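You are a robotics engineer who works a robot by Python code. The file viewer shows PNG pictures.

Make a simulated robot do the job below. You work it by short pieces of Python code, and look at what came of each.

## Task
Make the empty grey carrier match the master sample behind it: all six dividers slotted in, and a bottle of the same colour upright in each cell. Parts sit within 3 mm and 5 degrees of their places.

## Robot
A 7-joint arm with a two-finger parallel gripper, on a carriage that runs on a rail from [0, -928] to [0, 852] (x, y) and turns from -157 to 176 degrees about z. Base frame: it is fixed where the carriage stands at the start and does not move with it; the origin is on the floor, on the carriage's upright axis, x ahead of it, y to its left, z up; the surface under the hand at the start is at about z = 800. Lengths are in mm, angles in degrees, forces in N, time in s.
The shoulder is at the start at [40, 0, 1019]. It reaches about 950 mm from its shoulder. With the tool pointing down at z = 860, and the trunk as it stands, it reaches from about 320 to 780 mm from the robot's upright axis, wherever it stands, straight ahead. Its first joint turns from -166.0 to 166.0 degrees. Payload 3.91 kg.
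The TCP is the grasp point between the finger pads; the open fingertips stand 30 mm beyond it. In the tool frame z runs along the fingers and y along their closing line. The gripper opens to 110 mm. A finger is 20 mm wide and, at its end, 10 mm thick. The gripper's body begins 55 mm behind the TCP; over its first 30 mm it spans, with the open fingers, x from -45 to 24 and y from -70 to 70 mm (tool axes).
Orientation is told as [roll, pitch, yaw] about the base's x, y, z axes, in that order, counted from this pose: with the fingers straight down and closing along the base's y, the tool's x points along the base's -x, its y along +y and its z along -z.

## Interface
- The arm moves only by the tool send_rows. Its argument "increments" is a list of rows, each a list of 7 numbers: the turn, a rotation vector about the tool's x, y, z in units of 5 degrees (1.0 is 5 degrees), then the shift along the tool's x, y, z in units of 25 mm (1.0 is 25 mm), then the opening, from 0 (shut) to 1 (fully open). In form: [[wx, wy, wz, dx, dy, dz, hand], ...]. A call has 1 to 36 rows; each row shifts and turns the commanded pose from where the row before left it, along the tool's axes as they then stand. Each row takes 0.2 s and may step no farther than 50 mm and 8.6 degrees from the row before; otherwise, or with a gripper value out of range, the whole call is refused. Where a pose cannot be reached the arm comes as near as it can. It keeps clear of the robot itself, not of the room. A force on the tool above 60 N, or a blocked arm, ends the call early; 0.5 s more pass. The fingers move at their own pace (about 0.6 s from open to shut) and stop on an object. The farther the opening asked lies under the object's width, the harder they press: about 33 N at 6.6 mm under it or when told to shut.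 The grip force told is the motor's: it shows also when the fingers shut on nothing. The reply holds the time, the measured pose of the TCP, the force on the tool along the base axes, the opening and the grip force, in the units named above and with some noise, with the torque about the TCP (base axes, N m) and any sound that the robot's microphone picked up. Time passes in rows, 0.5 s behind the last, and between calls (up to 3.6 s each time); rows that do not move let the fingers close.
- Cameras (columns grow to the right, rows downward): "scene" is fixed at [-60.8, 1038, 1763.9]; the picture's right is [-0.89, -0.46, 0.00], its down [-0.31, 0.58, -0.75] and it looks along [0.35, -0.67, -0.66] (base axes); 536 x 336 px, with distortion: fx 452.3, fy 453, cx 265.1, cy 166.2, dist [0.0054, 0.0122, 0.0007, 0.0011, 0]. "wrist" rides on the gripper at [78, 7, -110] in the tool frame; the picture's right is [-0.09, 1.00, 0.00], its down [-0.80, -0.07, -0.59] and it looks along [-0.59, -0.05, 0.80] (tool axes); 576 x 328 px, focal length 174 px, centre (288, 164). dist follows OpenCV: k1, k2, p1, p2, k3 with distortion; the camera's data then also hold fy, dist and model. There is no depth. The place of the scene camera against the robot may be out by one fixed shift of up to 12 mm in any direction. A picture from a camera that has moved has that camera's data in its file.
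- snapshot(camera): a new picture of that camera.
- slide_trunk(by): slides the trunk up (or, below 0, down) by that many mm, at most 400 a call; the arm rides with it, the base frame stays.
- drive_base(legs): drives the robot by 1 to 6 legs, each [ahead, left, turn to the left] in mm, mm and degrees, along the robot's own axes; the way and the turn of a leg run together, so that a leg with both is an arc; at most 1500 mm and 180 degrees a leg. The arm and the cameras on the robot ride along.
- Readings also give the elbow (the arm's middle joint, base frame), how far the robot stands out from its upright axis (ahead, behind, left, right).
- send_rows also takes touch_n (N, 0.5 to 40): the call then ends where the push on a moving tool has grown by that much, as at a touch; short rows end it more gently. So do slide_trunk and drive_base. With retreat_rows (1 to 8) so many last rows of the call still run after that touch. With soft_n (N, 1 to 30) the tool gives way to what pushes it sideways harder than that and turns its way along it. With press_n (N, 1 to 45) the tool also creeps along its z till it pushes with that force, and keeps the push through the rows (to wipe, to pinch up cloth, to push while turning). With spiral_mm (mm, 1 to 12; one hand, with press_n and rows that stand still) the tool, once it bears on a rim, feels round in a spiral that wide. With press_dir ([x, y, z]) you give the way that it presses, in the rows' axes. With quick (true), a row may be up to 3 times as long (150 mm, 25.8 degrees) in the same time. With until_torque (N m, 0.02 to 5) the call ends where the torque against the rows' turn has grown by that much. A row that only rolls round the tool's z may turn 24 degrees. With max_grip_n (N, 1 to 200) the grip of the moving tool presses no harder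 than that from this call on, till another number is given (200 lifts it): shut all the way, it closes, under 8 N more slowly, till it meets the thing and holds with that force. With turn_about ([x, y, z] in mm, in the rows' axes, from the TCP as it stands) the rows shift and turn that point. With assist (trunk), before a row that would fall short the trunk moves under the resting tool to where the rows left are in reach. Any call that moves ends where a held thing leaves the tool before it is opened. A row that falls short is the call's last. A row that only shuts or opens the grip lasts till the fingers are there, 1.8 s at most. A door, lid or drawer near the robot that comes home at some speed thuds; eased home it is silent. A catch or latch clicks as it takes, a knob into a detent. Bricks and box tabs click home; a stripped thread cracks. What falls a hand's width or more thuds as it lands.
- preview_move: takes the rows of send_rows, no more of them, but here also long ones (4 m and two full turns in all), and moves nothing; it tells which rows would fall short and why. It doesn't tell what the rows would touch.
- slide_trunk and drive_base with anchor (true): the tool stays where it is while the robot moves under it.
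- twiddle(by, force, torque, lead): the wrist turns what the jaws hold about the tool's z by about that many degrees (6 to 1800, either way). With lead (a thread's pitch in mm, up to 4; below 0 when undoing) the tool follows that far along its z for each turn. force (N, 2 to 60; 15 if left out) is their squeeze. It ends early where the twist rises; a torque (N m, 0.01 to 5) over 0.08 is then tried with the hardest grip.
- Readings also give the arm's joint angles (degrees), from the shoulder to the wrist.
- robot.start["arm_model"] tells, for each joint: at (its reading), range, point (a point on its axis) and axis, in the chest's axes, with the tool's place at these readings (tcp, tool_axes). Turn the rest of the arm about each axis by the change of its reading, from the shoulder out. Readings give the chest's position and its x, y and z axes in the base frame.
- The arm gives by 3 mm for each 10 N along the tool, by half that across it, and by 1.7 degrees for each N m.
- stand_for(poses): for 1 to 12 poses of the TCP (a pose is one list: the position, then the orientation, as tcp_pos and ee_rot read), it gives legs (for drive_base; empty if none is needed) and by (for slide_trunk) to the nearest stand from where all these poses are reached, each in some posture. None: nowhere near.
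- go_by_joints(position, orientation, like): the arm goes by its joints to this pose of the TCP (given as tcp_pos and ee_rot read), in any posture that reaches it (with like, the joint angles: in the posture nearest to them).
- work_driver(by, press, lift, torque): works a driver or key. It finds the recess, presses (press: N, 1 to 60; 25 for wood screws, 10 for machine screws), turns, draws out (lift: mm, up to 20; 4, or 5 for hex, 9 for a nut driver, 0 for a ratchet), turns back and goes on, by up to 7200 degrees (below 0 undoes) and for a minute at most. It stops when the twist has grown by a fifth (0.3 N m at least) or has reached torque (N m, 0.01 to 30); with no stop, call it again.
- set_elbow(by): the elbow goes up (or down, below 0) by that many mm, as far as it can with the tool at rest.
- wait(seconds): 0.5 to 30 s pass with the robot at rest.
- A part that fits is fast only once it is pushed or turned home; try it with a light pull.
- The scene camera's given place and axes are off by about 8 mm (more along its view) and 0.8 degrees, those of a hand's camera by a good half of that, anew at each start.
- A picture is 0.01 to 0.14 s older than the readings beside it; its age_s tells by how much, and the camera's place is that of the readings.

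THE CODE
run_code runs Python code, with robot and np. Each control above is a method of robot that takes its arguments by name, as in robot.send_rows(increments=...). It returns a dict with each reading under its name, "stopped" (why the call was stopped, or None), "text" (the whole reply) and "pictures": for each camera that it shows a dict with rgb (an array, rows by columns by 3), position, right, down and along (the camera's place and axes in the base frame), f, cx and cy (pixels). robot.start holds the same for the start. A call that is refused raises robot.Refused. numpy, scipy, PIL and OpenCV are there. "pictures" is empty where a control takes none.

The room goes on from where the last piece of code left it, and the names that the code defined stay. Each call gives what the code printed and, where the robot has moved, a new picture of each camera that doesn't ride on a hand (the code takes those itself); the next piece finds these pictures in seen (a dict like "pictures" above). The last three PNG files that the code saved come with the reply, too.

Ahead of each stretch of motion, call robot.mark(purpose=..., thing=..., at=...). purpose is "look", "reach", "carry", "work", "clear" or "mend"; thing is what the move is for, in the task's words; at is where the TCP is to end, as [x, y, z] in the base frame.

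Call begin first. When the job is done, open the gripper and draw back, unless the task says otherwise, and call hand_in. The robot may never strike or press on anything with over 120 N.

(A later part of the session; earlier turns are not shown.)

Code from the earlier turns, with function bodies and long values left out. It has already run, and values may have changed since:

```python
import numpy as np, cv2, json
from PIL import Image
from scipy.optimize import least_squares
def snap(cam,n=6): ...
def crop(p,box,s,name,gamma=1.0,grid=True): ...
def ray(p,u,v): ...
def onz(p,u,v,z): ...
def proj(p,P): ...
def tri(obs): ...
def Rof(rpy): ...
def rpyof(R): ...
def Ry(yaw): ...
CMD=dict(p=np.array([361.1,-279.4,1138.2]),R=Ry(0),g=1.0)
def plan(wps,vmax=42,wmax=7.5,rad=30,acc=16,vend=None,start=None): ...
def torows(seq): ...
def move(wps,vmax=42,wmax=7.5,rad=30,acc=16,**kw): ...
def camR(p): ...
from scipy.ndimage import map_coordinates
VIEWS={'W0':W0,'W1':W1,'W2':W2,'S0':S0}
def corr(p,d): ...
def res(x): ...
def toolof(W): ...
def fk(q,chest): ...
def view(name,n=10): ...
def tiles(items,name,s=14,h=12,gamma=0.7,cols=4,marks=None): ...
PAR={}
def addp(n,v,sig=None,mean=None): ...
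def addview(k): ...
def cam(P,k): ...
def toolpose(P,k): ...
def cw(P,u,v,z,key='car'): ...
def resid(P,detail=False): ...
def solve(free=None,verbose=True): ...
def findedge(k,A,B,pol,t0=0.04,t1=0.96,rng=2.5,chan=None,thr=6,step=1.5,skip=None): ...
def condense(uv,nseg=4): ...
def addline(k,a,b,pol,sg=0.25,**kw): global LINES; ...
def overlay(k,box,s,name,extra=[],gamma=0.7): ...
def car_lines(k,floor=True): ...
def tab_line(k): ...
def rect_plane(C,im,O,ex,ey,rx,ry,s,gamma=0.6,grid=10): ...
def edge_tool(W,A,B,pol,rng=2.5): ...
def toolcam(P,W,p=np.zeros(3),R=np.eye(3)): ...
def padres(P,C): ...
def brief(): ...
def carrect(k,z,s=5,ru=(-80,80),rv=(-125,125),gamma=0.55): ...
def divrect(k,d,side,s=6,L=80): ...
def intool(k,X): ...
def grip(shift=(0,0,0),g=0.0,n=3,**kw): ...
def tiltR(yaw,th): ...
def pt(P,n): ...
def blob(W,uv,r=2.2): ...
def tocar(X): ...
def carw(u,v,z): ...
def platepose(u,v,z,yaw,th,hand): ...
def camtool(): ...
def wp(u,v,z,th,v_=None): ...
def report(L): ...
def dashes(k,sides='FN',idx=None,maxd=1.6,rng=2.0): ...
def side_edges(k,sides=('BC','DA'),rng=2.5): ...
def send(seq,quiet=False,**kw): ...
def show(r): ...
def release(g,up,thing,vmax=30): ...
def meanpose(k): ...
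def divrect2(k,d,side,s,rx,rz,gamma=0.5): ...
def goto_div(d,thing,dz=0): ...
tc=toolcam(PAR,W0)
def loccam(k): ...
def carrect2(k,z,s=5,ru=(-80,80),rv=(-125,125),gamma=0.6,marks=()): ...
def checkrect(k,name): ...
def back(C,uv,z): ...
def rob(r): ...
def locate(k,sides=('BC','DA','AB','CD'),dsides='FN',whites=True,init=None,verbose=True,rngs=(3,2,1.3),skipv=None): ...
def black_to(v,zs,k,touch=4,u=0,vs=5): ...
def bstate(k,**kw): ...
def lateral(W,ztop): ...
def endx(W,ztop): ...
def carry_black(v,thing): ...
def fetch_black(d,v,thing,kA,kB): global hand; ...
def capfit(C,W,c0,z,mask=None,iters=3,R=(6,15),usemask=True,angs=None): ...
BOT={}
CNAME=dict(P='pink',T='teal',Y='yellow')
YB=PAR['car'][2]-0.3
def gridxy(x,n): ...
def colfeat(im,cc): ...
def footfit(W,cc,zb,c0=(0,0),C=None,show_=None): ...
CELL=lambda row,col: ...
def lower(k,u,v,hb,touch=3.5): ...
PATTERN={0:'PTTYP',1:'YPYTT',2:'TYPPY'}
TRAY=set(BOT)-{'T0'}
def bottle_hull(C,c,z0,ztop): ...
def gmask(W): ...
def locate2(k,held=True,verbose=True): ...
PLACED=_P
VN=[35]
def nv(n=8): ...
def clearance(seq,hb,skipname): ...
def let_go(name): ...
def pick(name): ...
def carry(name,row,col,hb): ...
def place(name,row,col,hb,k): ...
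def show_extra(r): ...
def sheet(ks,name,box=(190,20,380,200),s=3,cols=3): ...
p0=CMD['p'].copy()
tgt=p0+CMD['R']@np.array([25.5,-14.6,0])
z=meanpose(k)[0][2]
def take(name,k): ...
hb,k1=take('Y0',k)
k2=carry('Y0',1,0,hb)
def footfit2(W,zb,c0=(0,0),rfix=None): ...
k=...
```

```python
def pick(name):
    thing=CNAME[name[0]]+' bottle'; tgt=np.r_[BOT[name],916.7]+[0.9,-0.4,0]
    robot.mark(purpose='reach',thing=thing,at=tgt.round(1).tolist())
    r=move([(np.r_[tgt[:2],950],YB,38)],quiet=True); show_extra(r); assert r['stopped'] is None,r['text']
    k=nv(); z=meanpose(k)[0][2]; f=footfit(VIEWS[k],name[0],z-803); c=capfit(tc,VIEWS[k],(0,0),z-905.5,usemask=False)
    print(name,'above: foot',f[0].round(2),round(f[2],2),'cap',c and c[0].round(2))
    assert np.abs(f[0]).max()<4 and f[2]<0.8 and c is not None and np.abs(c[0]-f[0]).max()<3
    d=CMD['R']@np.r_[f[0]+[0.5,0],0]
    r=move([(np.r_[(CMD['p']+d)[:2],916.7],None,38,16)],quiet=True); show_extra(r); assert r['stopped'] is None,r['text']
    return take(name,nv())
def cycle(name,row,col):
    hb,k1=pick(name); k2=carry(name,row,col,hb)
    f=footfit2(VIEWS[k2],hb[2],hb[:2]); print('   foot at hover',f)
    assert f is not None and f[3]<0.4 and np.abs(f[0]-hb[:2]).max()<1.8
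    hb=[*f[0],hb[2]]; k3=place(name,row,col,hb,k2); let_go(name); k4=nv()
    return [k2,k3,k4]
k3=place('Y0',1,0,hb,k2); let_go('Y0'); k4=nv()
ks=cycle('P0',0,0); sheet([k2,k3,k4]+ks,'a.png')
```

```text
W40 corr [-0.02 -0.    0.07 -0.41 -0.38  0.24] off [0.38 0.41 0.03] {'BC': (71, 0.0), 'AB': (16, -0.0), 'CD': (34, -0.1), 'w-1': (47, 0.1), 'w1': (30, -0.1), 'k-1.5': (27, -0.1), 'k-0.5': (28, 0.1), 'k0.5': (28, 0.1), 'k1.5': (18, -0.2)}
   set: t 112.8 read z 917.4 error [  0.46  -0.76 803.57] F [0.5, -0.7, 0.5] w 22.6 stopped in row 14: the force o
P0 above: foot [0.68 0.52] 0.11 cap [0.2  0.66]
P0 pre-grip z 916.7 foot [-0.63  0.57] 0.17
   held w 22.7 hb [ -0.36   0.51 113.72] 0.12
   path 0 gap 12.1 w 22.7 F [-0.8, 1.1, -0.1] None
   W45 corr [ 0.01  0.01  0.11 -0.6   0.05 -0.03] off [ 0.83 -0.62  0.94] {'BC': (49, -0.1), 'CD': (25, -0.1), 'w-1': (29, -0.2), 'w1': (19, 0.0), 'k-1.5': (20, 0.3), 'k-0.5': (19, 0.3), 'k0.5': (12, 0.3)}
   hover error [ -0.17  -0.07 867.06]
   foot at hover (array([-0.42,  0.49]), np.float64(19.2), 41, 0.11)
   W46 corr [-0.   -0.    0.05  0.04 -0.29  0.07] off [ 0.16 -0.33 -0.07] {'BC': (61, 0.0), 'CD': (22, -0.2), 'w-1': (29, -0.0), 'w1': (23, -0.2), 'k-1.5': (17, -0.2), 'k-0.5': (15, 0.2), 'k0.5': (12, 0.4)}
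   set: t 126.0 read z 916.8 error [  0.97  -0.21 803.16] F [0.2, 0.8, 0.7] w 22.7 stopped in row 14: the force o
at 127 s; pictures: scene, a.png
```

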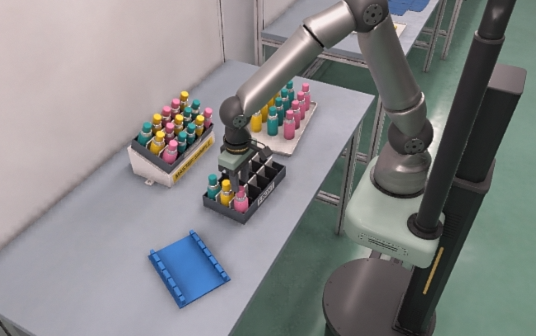

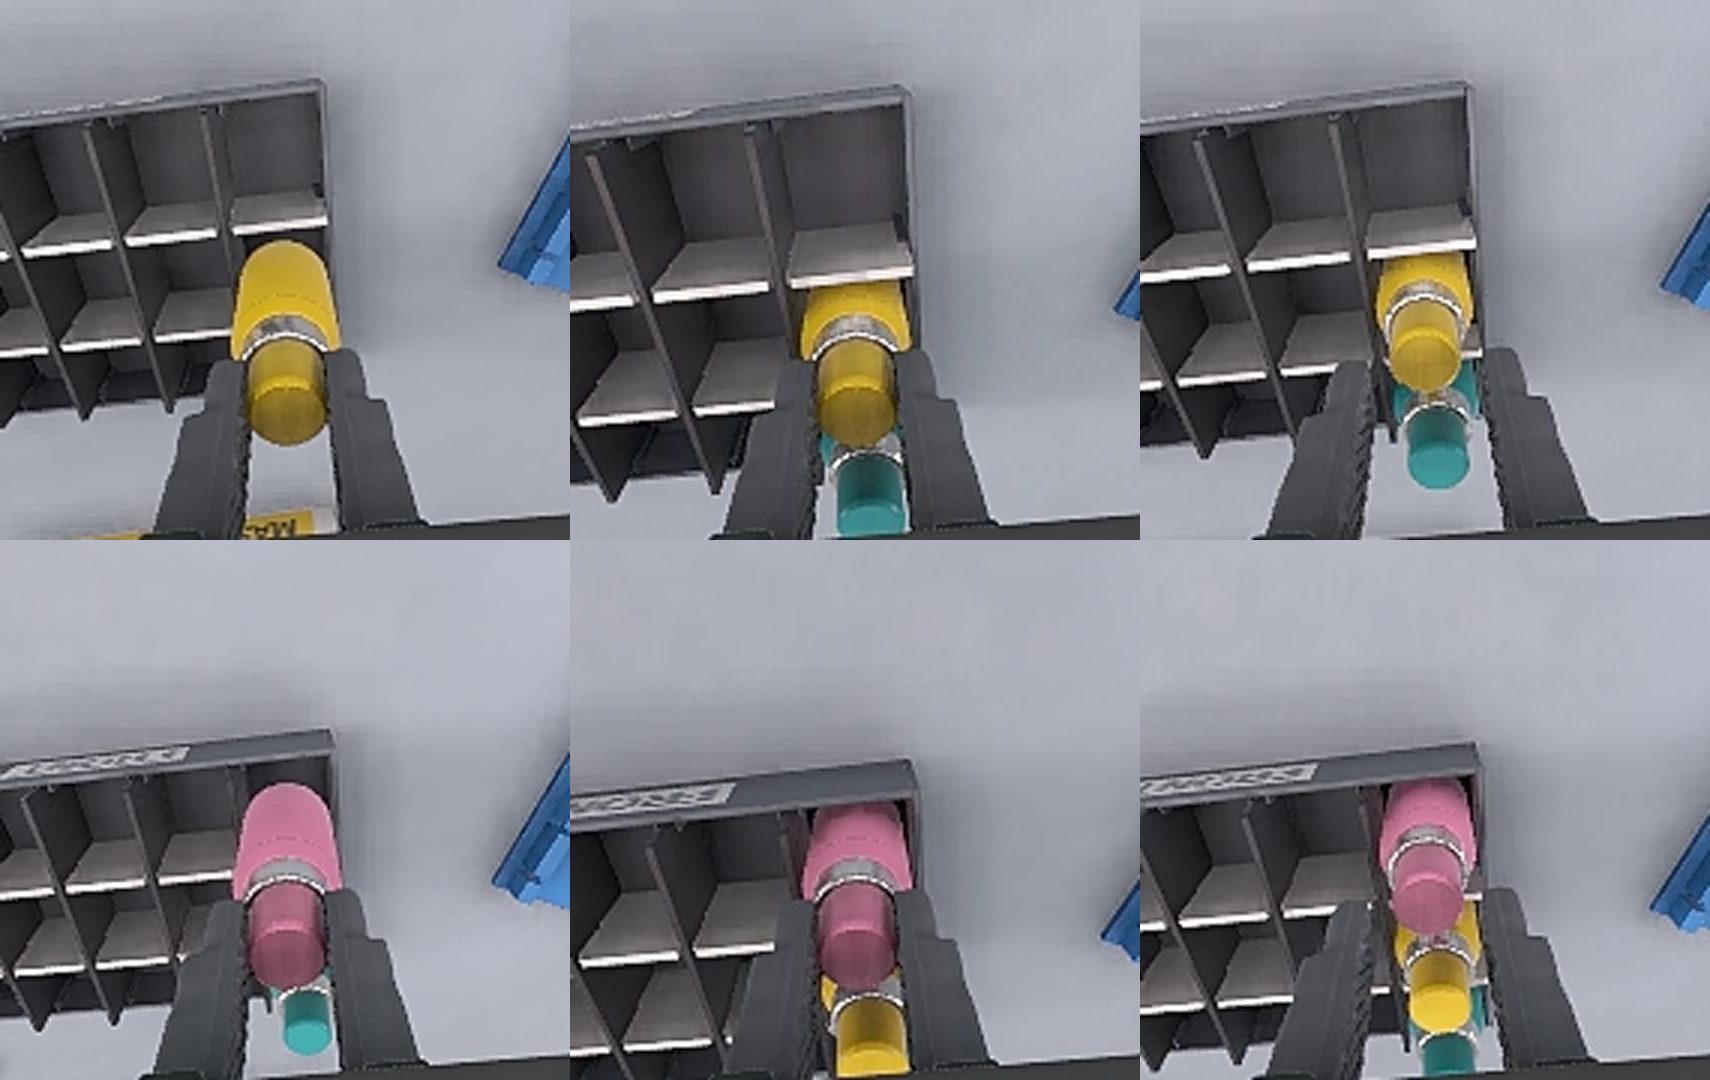

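```python
def place(name,row,col,hb,k):
    u,v=CELL(row,col); p,R=VIEWS[k]['loc']; foot=p+R@np.array(hb); d=cw(PAR,u,v+0.2,0)-foot; d[2]=0; p0=CMD['p'].copy()
    r=move([(p0+d+[0,0,-4],None,None,5),(p0+d+[0,0,800-foot[2]],None,None,5)],rad=2,touch_n=3.5,quiet=True)
    k=nv(); p,R=locate2(k,verbose=False); e=tocar(p+R@np.array(hb))[0]-[u,v,0]
    print('   set: t',r['t'],'read z',r['tcp_pos'][2],'error',e.round(2),'F',r['wrist_force'],'w',r['width'],(r['stopped'] or 'no stop')[:20]); show_extra(r)
    assert 800.5<e[2]<807 and r['stopped'] is not None and np.abs(e[:2]).max()<2
    CMD['p'][2]=np.mean([r['tcp_pos'][2],toolof(VIEWS[k])[0][2],803.8+hb[2]])
    PLACED[(row,col)]=name; return k
def column(col):
    ks=[]
    for row in (2,1,0):
        ks+=cycle(PATTERN[row][col]+str(col),row,col)
    sheet([ks[i] for i in(0,3,6,2,5,8)],'a.png',box=(200,20,390,200))
column(1)
```

```text
Y1 above: foot [-0.91 -1.31] 0.1 cap [ 2.41 -2.64]
Traceback (most recent call last):
  File "code60", line 15, in <module>
    column(1)
    ~~~~~~^^^
  File "code60", line 13, in column
    ks+=cycle(PATTERN[row][col]+str(col),row,col)
        ~~~~~^^^^^^^^^^^^^^^^^^^^^^^^^^^^^^^^^^^^
  File "code59", line 13, in cycle
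    hb,k1=pick(name); k2=carry(name,row,col,hb)
          ~~~~^^^^^^
  File "code59", line 8, in pick
    assert np.abs(f[0]).max()<4 and f[2]<0.8 and c is not None and np.abs(c[0]-f[0]).max()<3
           ^^^^^^^^^^^^^^^^^^^^^^^^^^^^^^^^^^^^^^^^^^^^^^^^^^^^^^^^^^^^^^^^^^^^^^^^^^^^^^^^^
AssertionError
at 130 s; pictures: scene
```

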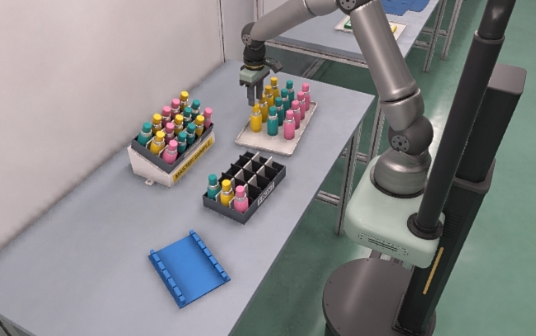

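```python
k='W%d'%(VN[0]-1); W=VIEWS[k]; z=meanpose(k)[0][2]
crop(W,(230,70,340,180),10,'a.png',1.0); im=np.array(Image.open('a.png'))
for r_,zz in[(11.5,z-904.5),(19,z-805)]:
    for q in proj(tc,[[-0.4+r_*np.cos(a),-1.3+r_*np.sin(a),zz] for a in np.radians(np.arange(0,360,15))]): cv2.circle(im,(int((q[0]-229.5)*10),int((q[1]-69.5)*10)),2,(0,0,255),-1)
Image.fromarray(im).save('a.png'); print(capfit(tc,W,(0,0),z-905.5,usemask=False))
```

```text
(array([ 2.413, -2.643]), np.float64(9.752900516774595), 48, 0.6500597157886272)
at 130 s; pictures: a.png
```

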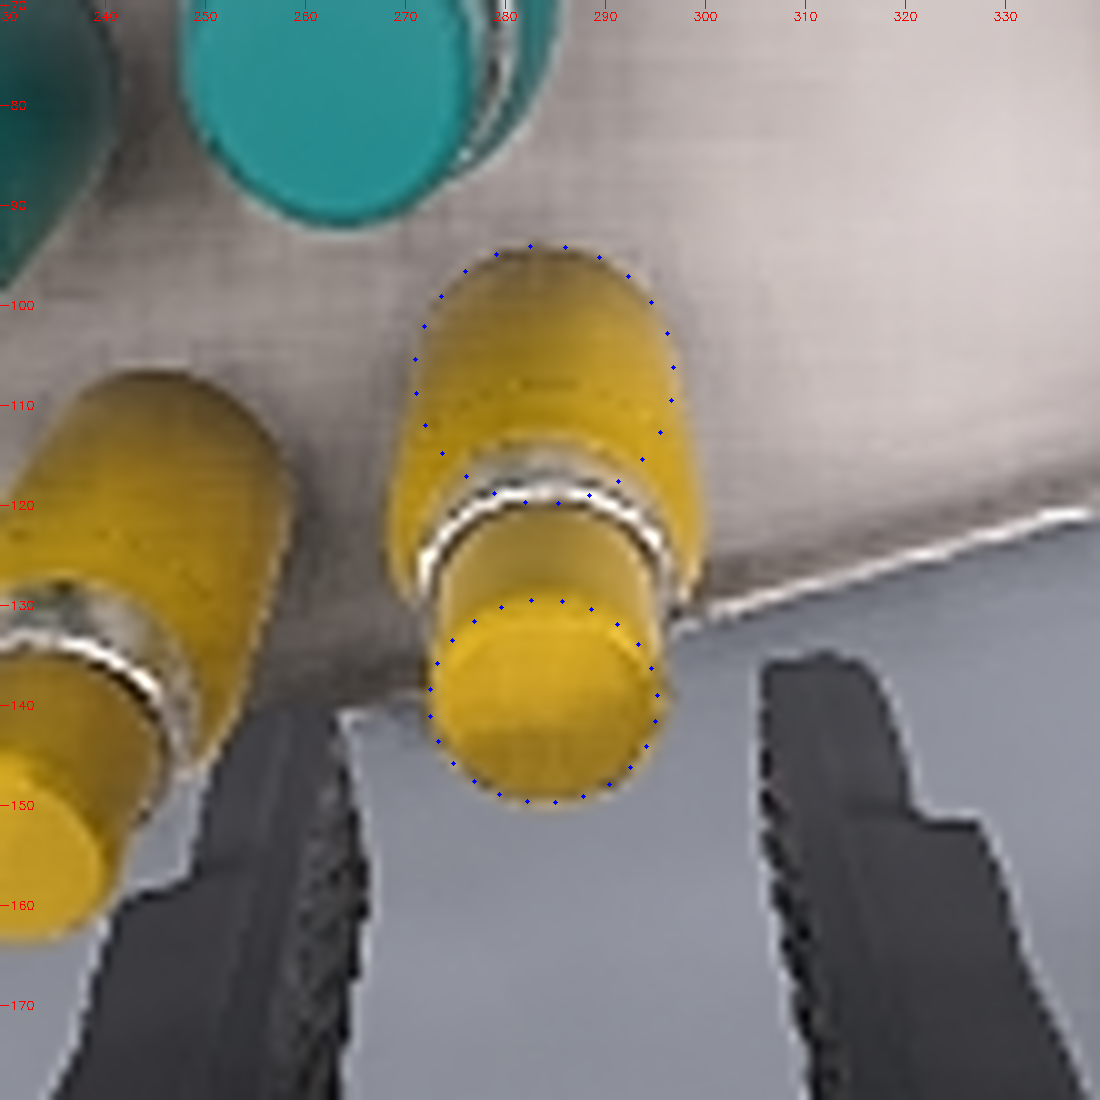

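```python
def colour_at(C,W,X):
    q=proj(C,X)[0];c=cv2.getRectSubPix(W['f32'],(3,3),(float(q[0]),float(q[1]))).reshape(-1,3).mean(0);R,G,B=c
    if np.ptp(c)<25: return '-'
    return 'T' if G>R else ('Y' if G>B+20 else 'P')
def pick(name,there=False):
    thing=CNAME[name[0]]+' bottle'; tgt=np.r_[BOT[name],916.7]+[0.9,-0.4,0]
    robot.mark(purpose='reach',thing=thing,at=tgt.round(1).tolist())
    if not there:
        r=move([(np.r_[tgt[:2],950],YB,38)],quiet=True); show_extra(r); assert r['stopped'] is None,r['text']
    k=nv(); z=meanpose(k)[0][2]; f=footfit(VIEWS[k],name[0],z-803)
    cs=''.join(colour_at(tc,VIEWS[k],[f[0][0]+dx,f[0][1]+dy,z-905.5]) for dx,dy in[(0,0),(-7,0),(0,7),(0,-7)])
    print(name,'above: foot',f[0].round(2),round(f[2],2),'cap',cs)
    assert np.abs(f[0]).max()<4 and f[2]<0.8 and cs==name[0]*4
    d=CMD['R']@np.r_[f[0]+[0.5,0],0]
    r=move([(np.r_[(CMD['p']+d)[:2],916.7],None,38,16)],quiet=True); show_extra(r); assert r['stopped'] is None,r['text']
    return take(name,nv())
def cycle(name,row,col,there=False):
    hb,k1=pick(name,there); k2=carry(name,row,col,hb)
    f=footfit2(VIEWS[k2],hb[2],hb[:2]); print('   foot at hover',f)
    STATE.update(name=name,row=row,col=col,hb=hb,k2=k2)
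    assert f is not None and f[3]<0.4 and np.abs(f[0]-hb[:2]).max()<1.8
    hb=[*f[0],hb[2]]; k3=place(name,row,col,hb,k2); let_go(name); k4=nv()
    return [k2,k3,k4]
STATE={}
def column(col,there=False):
    ks=[]
    for row in (2,1,0):
        ks+=cycle(PATTERN[row][col]+str(col),row,col,there); there=False
    sheet([ks[i] for i in(0,3,6,2,5,8)],'a.png',box=(200,20,390,200))
column(1,True)
```

```text
Y1 above: foot [-0.89 -1.35] 0.11 cap YYYY
Y1 pre-grip z 915.0 foot [-0.17  0.44] 0.16
   held w 22.6 hb [  0.57   0.31 112.04] 0.18
   path 0 gap 13.4 w 22.6 F [1.0, -0.5, 0.0] None
   W52 corr [-0.01  0.01  0.1  -0.86 -0.01  0.25] off [ 0.16 -0.78  1.25] {'BC': (34, -0.0), 'CD': (35, 0.0), 'w-1': (45, 0.2), 'w1': (36, 0.0), 'k-1.5': (32, 0.1), 'k-0.5': (32, 0.1), 'k0.5': (28, 0.0), 'k1.5': (21, -0.4)}
   hover error [  0.36   0.52 866.75]
   foot at hover (array([0.28, 0.32]), np.float64(19.21), 41, 0.1)
   set: t 139.5 read z 916.1 error [ -0.17   0.32 803.99] F [-0.2, -0.3, 0.5] w 22.6 stopped in row 14: t
P1 above: foot [ 0.55 -0.34] 0.19 cap PPPP
P1 pre-grip z 917.0 foot [-0.41 -0.24] 0.11
   held w 22.6 hb [  0.09  -0.32 114.02] 0.1
   path 0 gap 12.0 w 22.6 F [1.1, -0.2, -0.7] None
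   W58 corr [-0.01  0.    0.11  0.4   0.8   0.3 ] off [-1.21 -1.53  0.33] {'BC': (56, -0.0), 'CD': (27, 0.0), 'w-1': (36, -0.0), 'w1': (25, -0.0), 'k-1.5': (23, 0.1), 'k-0.5': (22, 0.1), 'k0.5': (15, -0.0), 'k1.5': (10, -0.5)}
   hover error [  1.72   1.05 867.67]
   foot at hover (array([-0.1 , -0.25]), np.float64(19.17), 41, 0.14)
   set: t 152.4 read z 916.9 error [ -0.17  -0.71 803.41] F [-0.3, 0.0, -0.5] w 22.6 stopped in row 14: t
T1 above: foot [ 0.25 -1.09] 0.15 cap TTTT
T1 pre-grip z 915.6 foot [-0.37 -0.17] 0.2
   held w 22.5 hb [  0.01   0.07 112.6 ] 0.12
   path 1 gap 12.1 w 22.5 F [-1.5, 0.1, -0.4] None
   W64 corr [ 0.01  0.01  0.19 -0.59  0.02  0.04] off [-0.03 -0.84  0.21] {'BC': (50, -0.1), 'CD': (21, 0.7), 'w-1': (23, -0.1), 'w1': (13, -0.2), 'k-1.5': (17, 0.4), 'k-0.5': (14, 0.4)}
   hover error [  0.8    0.55 867.79]
   foot at hover (array([ 0.23, -0.02]), np.float64(19.14), 41, 0.14)
   set: t 166.0 read z 916.6 error [  0.88   0.42 804.08] F [0.6, -0.3, 0.4] w 22.5 stopped in row 14: t
at 167 s; pictures: scene, a.png
```

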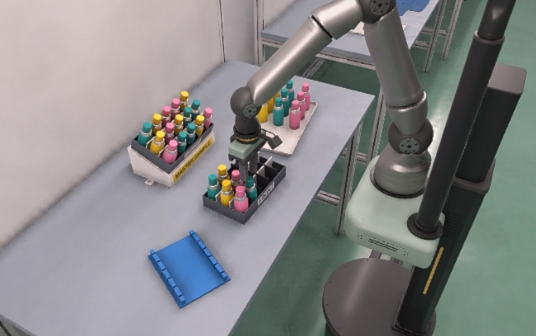

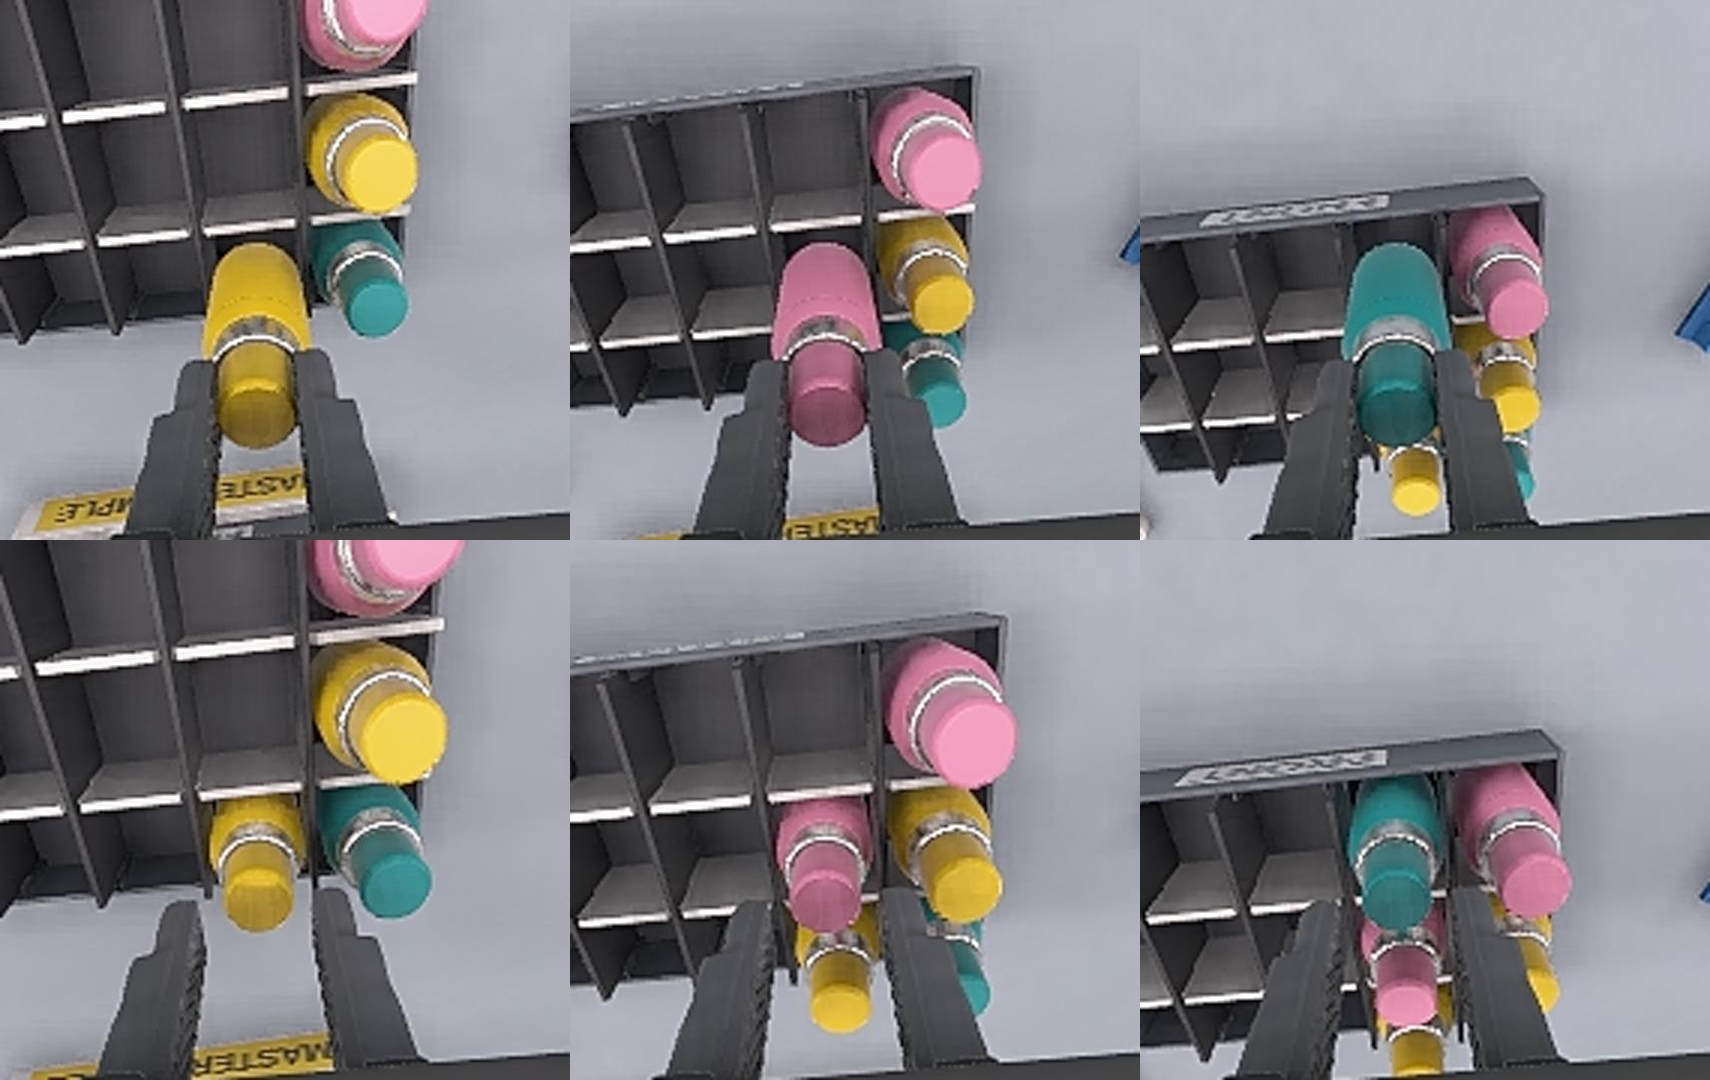

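```python
column(2)
```

```text
P2 above: foot [ 1.24 -1.06] 0.21 cap PPPP
P2 pre-grip z 917.6 foot [-0.44  0.19] 0.13
   held w 22.5 hb [ -0.05   0.29 114.61] 0.17
   path 0 gap 13.4 w 22.5 F [0.6, -0.2, -1.8] None
   W70 corr [-0.    0.01  0.18 -0.1   0.67  0.47] off [-0.18 -1.47 -0.54] {'BC': (23, -0.0), 'CD': (32, 0.0), 'w-1': (46, 0.1), 'w1': (28, -0.1), 'k-1.5': (32, 0.2), 'k-0.5': (28, -0.0), 'k0.5': (22, -0.2), 'k1.5': (9, -0.3)}
   hover error [  0.37   1.28 868.54]
   foot at hover (array([-0.32,  0.17]), np.float64(19.2), 41, 0.1)
   set: t 179.7 read z 918.6 error [ -0.34   0.65 804.57] F [0.2, -0.6, 0.7] w 22.5 stopped in row 14: t
Y2 above: foot [ 0.16 -1.2 ] 0.11 cap YYYY
Y2 pre-grip z 916.7 foot [-0.14  0.1 ] 0.12
   held w 22.9 hb [  0.33  -0.12 113.66] 0.19
   path 1 gap 11.7 w 22.9 F [0.2, -0.2, -0.4] None
   W76 corr [0.01 0.01 0.11 0.53 0.54 0.05] off [ 0.09 -1.5   0.75] {'BC': (56, -0.0), 'CD': (27, 0.0), 'w-1': (29, -0.1), 'w1': (17, 0.0), 'k-1.5': (22, 0.3), 'k-0.5': (13, 0.1), 'k0.5': (9, -0.1), 'k1.5': (5, -0.5)}
   hover error [  0.35   1.09 867.25]
   foot at hover (array([ 0.12, -0.05]), np.float64(19.18), 41, 0.18)
   set: t 193.0 read z 917.8 error [  0.28  -0.33 803.99] F [0.9, 0.1, 0.0] w 22.9 stopped in row 14: t
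T2 above: foot [-0.07 -2.2 ] 0.17 cap TTTT
T2 pre-grip z 916.2 foot [-0.67  0.08] 0.12
   held w 22.6 hb [  0.07   0.38 113.15] 0.16
   path 1 gap 12.0 w 22.6 F [-0.9, 1.2, -1.3] None
   W82 corr [ 0.    0.    0.2  -0.18  0.44  0.22] off [-0.74 -2.02 -0.08] {'BC': (51, -0.1), 'CD': (23, 0.0), 'w-1': (16, -0.2), 'w1': (6, -0.3), 'k-1.5': (11, 0.4)}
   hover error [  0.83   1.39 868.08]
   foot at hover (array([0.12, 0.24]), np.float64(19.2), 41, 0.11)
   set: t 206.9 read z 917.7 error [  0.1   -0.49 804.65] F [0.2, 0.2, -0.3] w 22.6 stopped in row 14: t
at 208 s; pictures: scene, a.png
```

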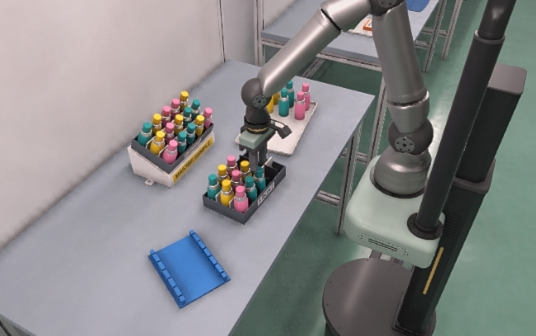

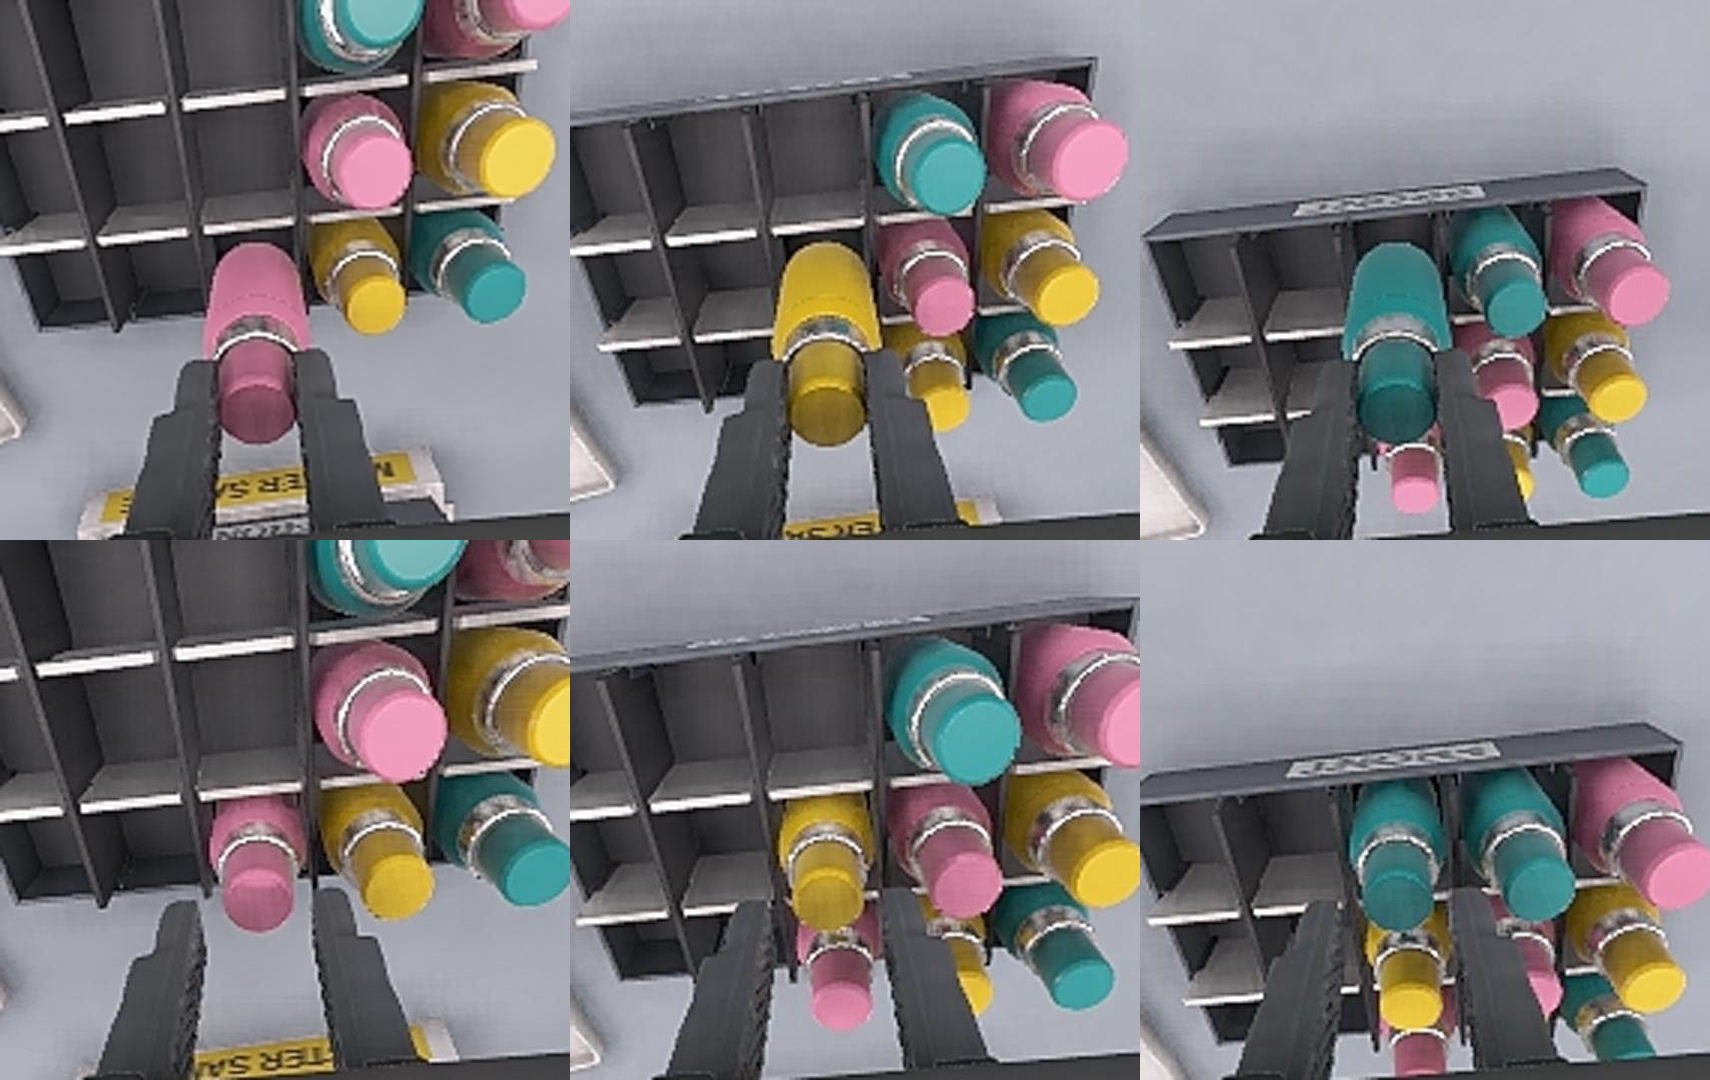

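```python
CMD['p']=CMD['p']+[0.4,1.1,0]
column(3)
```

```text
P3 above: foot [ 1.45 -0.61] 0.1 cap PPPP
P3 pre-grip z 916.7 foot [-1.07  0.21] 0.09
   held w 22.5 hb [ -0.59   0.16 113.75] 0.1
   path 0 gap 13.2 w 22.5 F [-1.1, -0.6, -0.4] None
   W88 corr [ 0.01  0.    0.16 -0.43  0.94  0.05] off [-0.61 -0.26 -0.1 ] {'BC': (10, -0.1), 'CD': (35, 0.1), 'w-1': (41, 0.1), 'w1': (19, -0.0), 'k-1.5': (27, 0.2), 'k-0.5': (23, -0.1), 'k0.5': (8, -0.1)}
   hover error [  1.14   0.03 868.1 ]
   foot at hover (array([-0.81,  0.2 ]), np.float64(19.19), 41, 0.18)
   set: t 220.6 read z 917.2 error [ -0.37   0.01 803.86] F [0.1, -0.1, 0.3] w 22.5 stopped in row 14: t
T3 above: foot [ 0.   -0.32] 0.18 cap TTTT
T3 pre-grip z 916.1 foot [-0.39 -0.79] 0.1
   held w 22.5 hb [  0.77   0.21 113.1 ] 0.12
   path 1 gap 11.3 w 22.5 F [0.7, -0.9, -1.7] None
   W94 corr [ 0.    0.    0.13 -0.33 -0.2  -0.12] off [0.15 0.21 0.18] {'BC': (57, -0.0), 'CD': (25, 0.1), 'w-1': (18, -0.1), 'w1': (7, -0.0), 'k-1.5': (12, 0.3), 'k-0.5': (10, 0.2)}
   hover error [  0.65  -0.51 867.81]
   foot at hover (array([1.02, 0.17]), np.float64(19.14), 41, 0.14)
   set: t 233.9 read z 917.7 error [  0.07   0.42 804.34] F [1.1, -0.1, 0.8] w 22.5 stopped in row 14: t
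Y3 above: foot [-0.65 -0.02] 0.19 cap YYYY
Y3 pre-grip z 916.5 foot [-0.06 -0.69] 0.11
   held w 22.7 hb [  0.34  -0.68 113.53] 0.19
   path 1 gap 11.7 w 22.7 F [-0.2, 0.2, -1.3] None
   W100 corr [-0.    0.    0.14 -0.13 -0.62  0.09] off [ 0.49 -0.12  0.85] {'BC': (52, -0.0), 'CD': (16, -0.1), 'w-1': (8, -0.1)}
   hover error [  0.38  -0.47 867.15]
   foot at hover (array([ 0.22, -0.71]), np.float64(19.21), 41, 0.1)
   set: t 247.8 read z 917.7 error [  0.39   0.01 803.88] F [-0.3, -0.2, 0.7] w 22.7 stopped in row 14: t
at 249 s; pictures: scene, a.png
```

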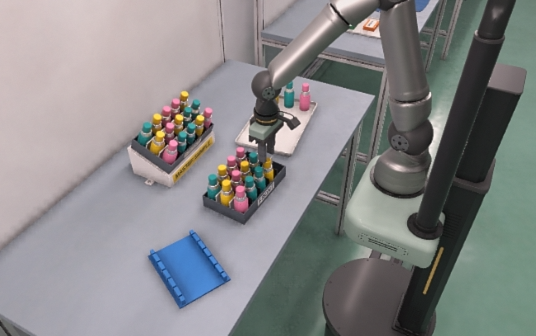

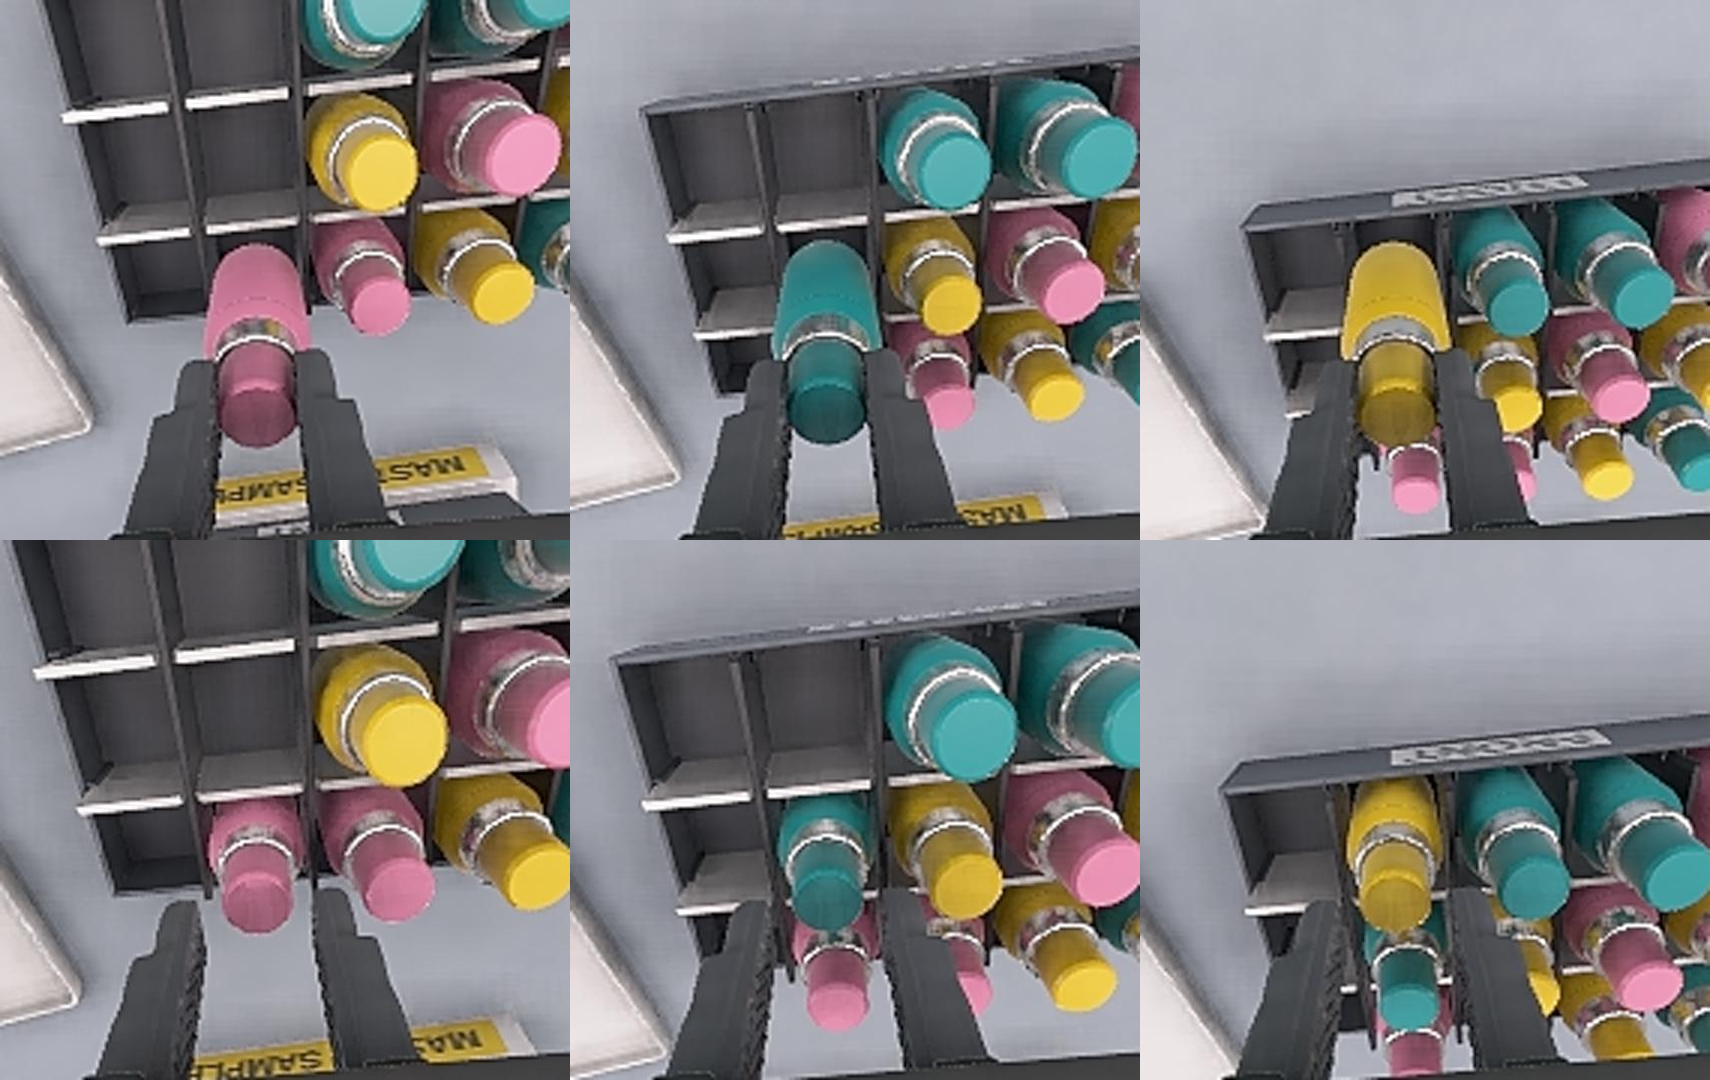

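```python
ks=cycle('Y4',2,4)+cycle('T4',1,4)
hb,k1=pick('P4'); k2=carry('P4',0,4,hb); f=footfit2(VIEWS[k2],hb[2],hb[:2]); print('   foot at hover',f)
assert f is not None and f[3]<0.4 and np.abs(f[0]-hb[:2]).max()<1.8
hb=[*f[0],hb[2]]; k3=place('P4',0,4,hb,k2)
sheet([ks[0],ks[3],k2,ks[2],ks[5],k3],'a.png',box=(200,20,390,200))
```

```text
Y4 above: foot [-0.83 -0.56] 0.12 cap YYYY
Y4 pre-grip z 915.8 foot [ 0.4  -0.66] 0.09
   held w 22.6 hb [  0.32  -0.25 112.83] 0.17
   path 0 gap 12.8 w 22.6 F [0.4, -1.1, -1.0] None
   W106 corr [ 0.   -0.    0.16 -0.04  0.38  0.06] off [ 0.52 -0.43  1.11] {'CD': (31, 0.0), 'w-1': (44, 0.1), 'w1': (12, -0.1), 'k-1.5': (22, 0.1), 'k-0.5': (9, -0.2)}
   hover error [  0.16   0.36 866.89]
   foot at hover (array([ 0.29, -0.21]), np.float64(19.08), 41, 0.09)
   set: t 261.8 read z 916.4 error [ -0.42   0.3  803.75] F [-0.5, -0.1, 0.4] w 22.6 stopped in row 14: t
T4 above: foot [-1.05 -0.75] 0.13 cap TTTT
T4 pre-grip z 916.4 foot [0.18 0.12] 0.1
   held w 22.4 hb [  0.79   0.2  113.4 ] 0.2
   path 1 gap 11.3 w 22.4 F [-0.3, -0.2, -2.2] None
   W112 corr [-0.   -0.    0.19  0.3  -0.48  0.02] off [-1.   -0.24  0.29] {'BC': (59, 0.0), 'CD': (14, 0.1), 'w-1': (12, -0.1), 'k-1.5': (8, 0.4)}
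   hover error [  1.1   -0.02 867.71]
   foot at hover (array([0.91, 0.2 ]), np.float64(19.18), 41, 0.1)
   set: t 275.5 read z 919.1 error [  0.12   0.28 804.85] F [0.5, 0.2, 1.5] w 22.4 stopped in row 14: t
P4 above: foot [ 1.84 -0.45] 0.13 cap PPPP
P4 pre-grip z 916.4 foot [-0.07 -0.27] 0.19
   held w 22.6 hb [  0.23  -0.12 113.41] 0.15
   path 0 gap 10.6 w 22.6 F [-0.6, 0.0, -1.4] None
   W118 corr [-0.   -0.    0.12  0.19 -0.01  0.01] off [-0.65 -0.1   0.34] {'BC': (52, -0.0)}
   hover error [  0.98  -0.07 867.66]
   foot at hover (array([ 0.21, -0.15]), np.float64(19.07), 41, 0.11)
   set: t 289.2 read z 917.6 error [  0.3    0.32 804.02] F [-0.4, -0.7, 0.7] w 22.6 stopped in row 14: t
at 289 s; pictures: scene, a.png
```

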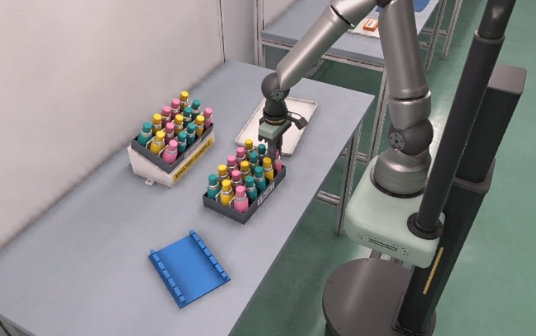

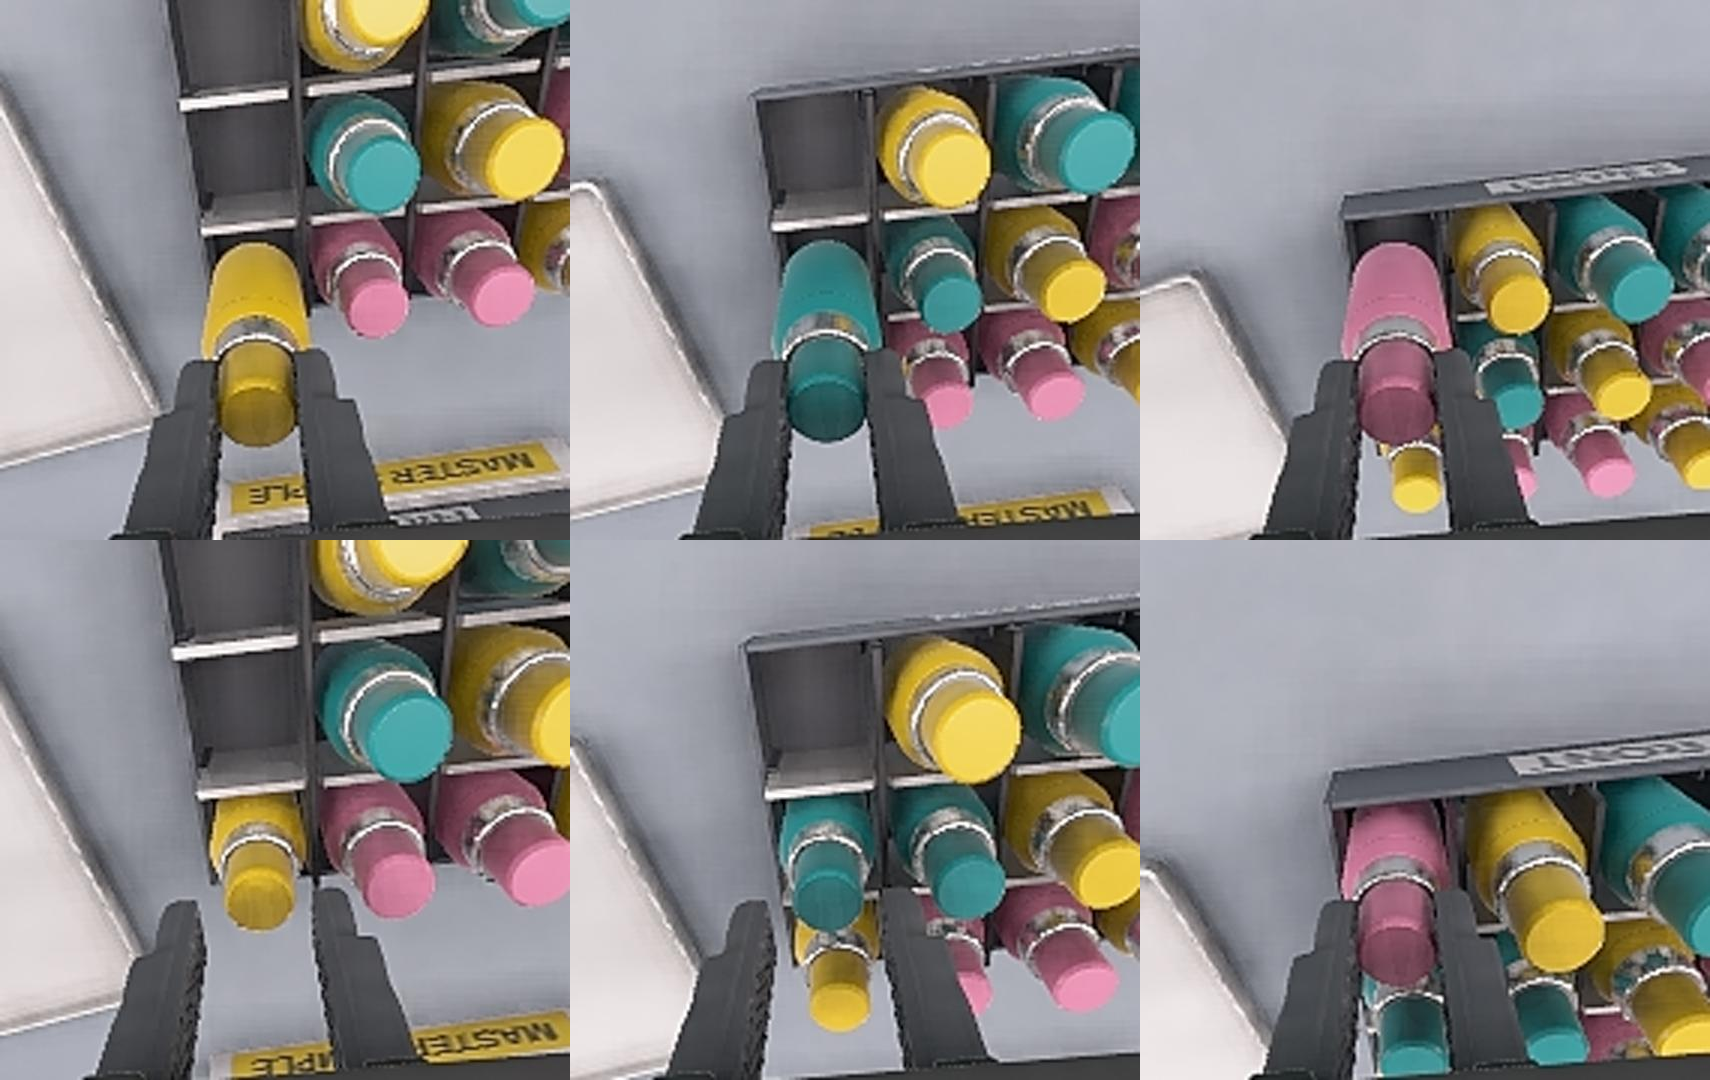

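```python
p0=CMD['p'].copy(); end=np.array([440,130,1090.])
robot.mark(purpose='clear',thing='pink bottle',at=end.tolist())
st=dict(p=p0,R=CMD['R'],g=34/110.)
r=send([(p0,CMD['R'],34/110.)]+plan([(p0+[0,0,60],None,34,25),(end,None,110)],rad=20,start=st))
k=nv(12); p,R=locate2(k,held=False); C=loccam(k)
for row in range(3):
    s_=''
    for col in range(5):
        c=cw(PAR,*CELL(row,col),906.5); f=capfit(C,VIEWS[k],c,906.5,usemask=False)
        s_+=' %s/%s %s'%(colour_at(C,VIEWS[k],c),PATTERN[row][col],None if f is None else (tocar(np.r_[f[0],0])[0,:2]-CELL(row,col)).round(1))
    print(s_)
crop(VIEWS[k],(200,10,440,210),6,'a.png',0.8)
SF=snap('scene',10); crop(SF,(120,80,300,230),8,'b.png',0.8)
print('scene cap check'); Cs=corr(SF,PAR['ds'])
for row in range(3): print(''.join(colour_at(Cs,SF,cw(PAR,*CELL(row,col),906)) for col in range(5)),PATTERN[row])
```

```text
t 291.9 pos [440.8, 130.6, 1090.5] rot [-0.1, 0.1, -4.0] F [-0.4, -0.5, 0.0] T [0.0, -0.03, 0.03] w 110.0 gf 0.0 stop None
    cmd [ 440.  130. 1090.] [ 0.    0.   -4.09] rows 10
   W120 corr [-0.01 -0.    0.01  0.53 -1.6   0.08] off [-0.82  1.3  -0.52] {'BC': (39, -0.0), 'w-1': (12, -0.3), 'k-1.5': (5, 0.5), 'k-0.5': (5, 1.3)}
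 P/P [ 0.4 -1.4] T/T [ 0.6 -0.4] T/T [-0.3 -0.9] Y/Y [ 0.1 -1. ] P/P [ 0.  -1.8]
 Y/Y [-0.4 -2.3] P/P [-0.4 -1.7] Y/Y [ 0.  -1.4] T/T [-0.  -0.5] T/T [-0.  -1.4]
 T/T [-0.4 -1.5] Y/Y [-1.  -1.7] P/P [-0.4 -0.2] P/P [-0.5 -0.9] Y/Y [-1.2 -0.7]
scene cap check
PTTYP PTTYP
YPYTT YPYTT
TYPPY TYPPY
at 292 s; pictures: scene, a.png, b.png
```

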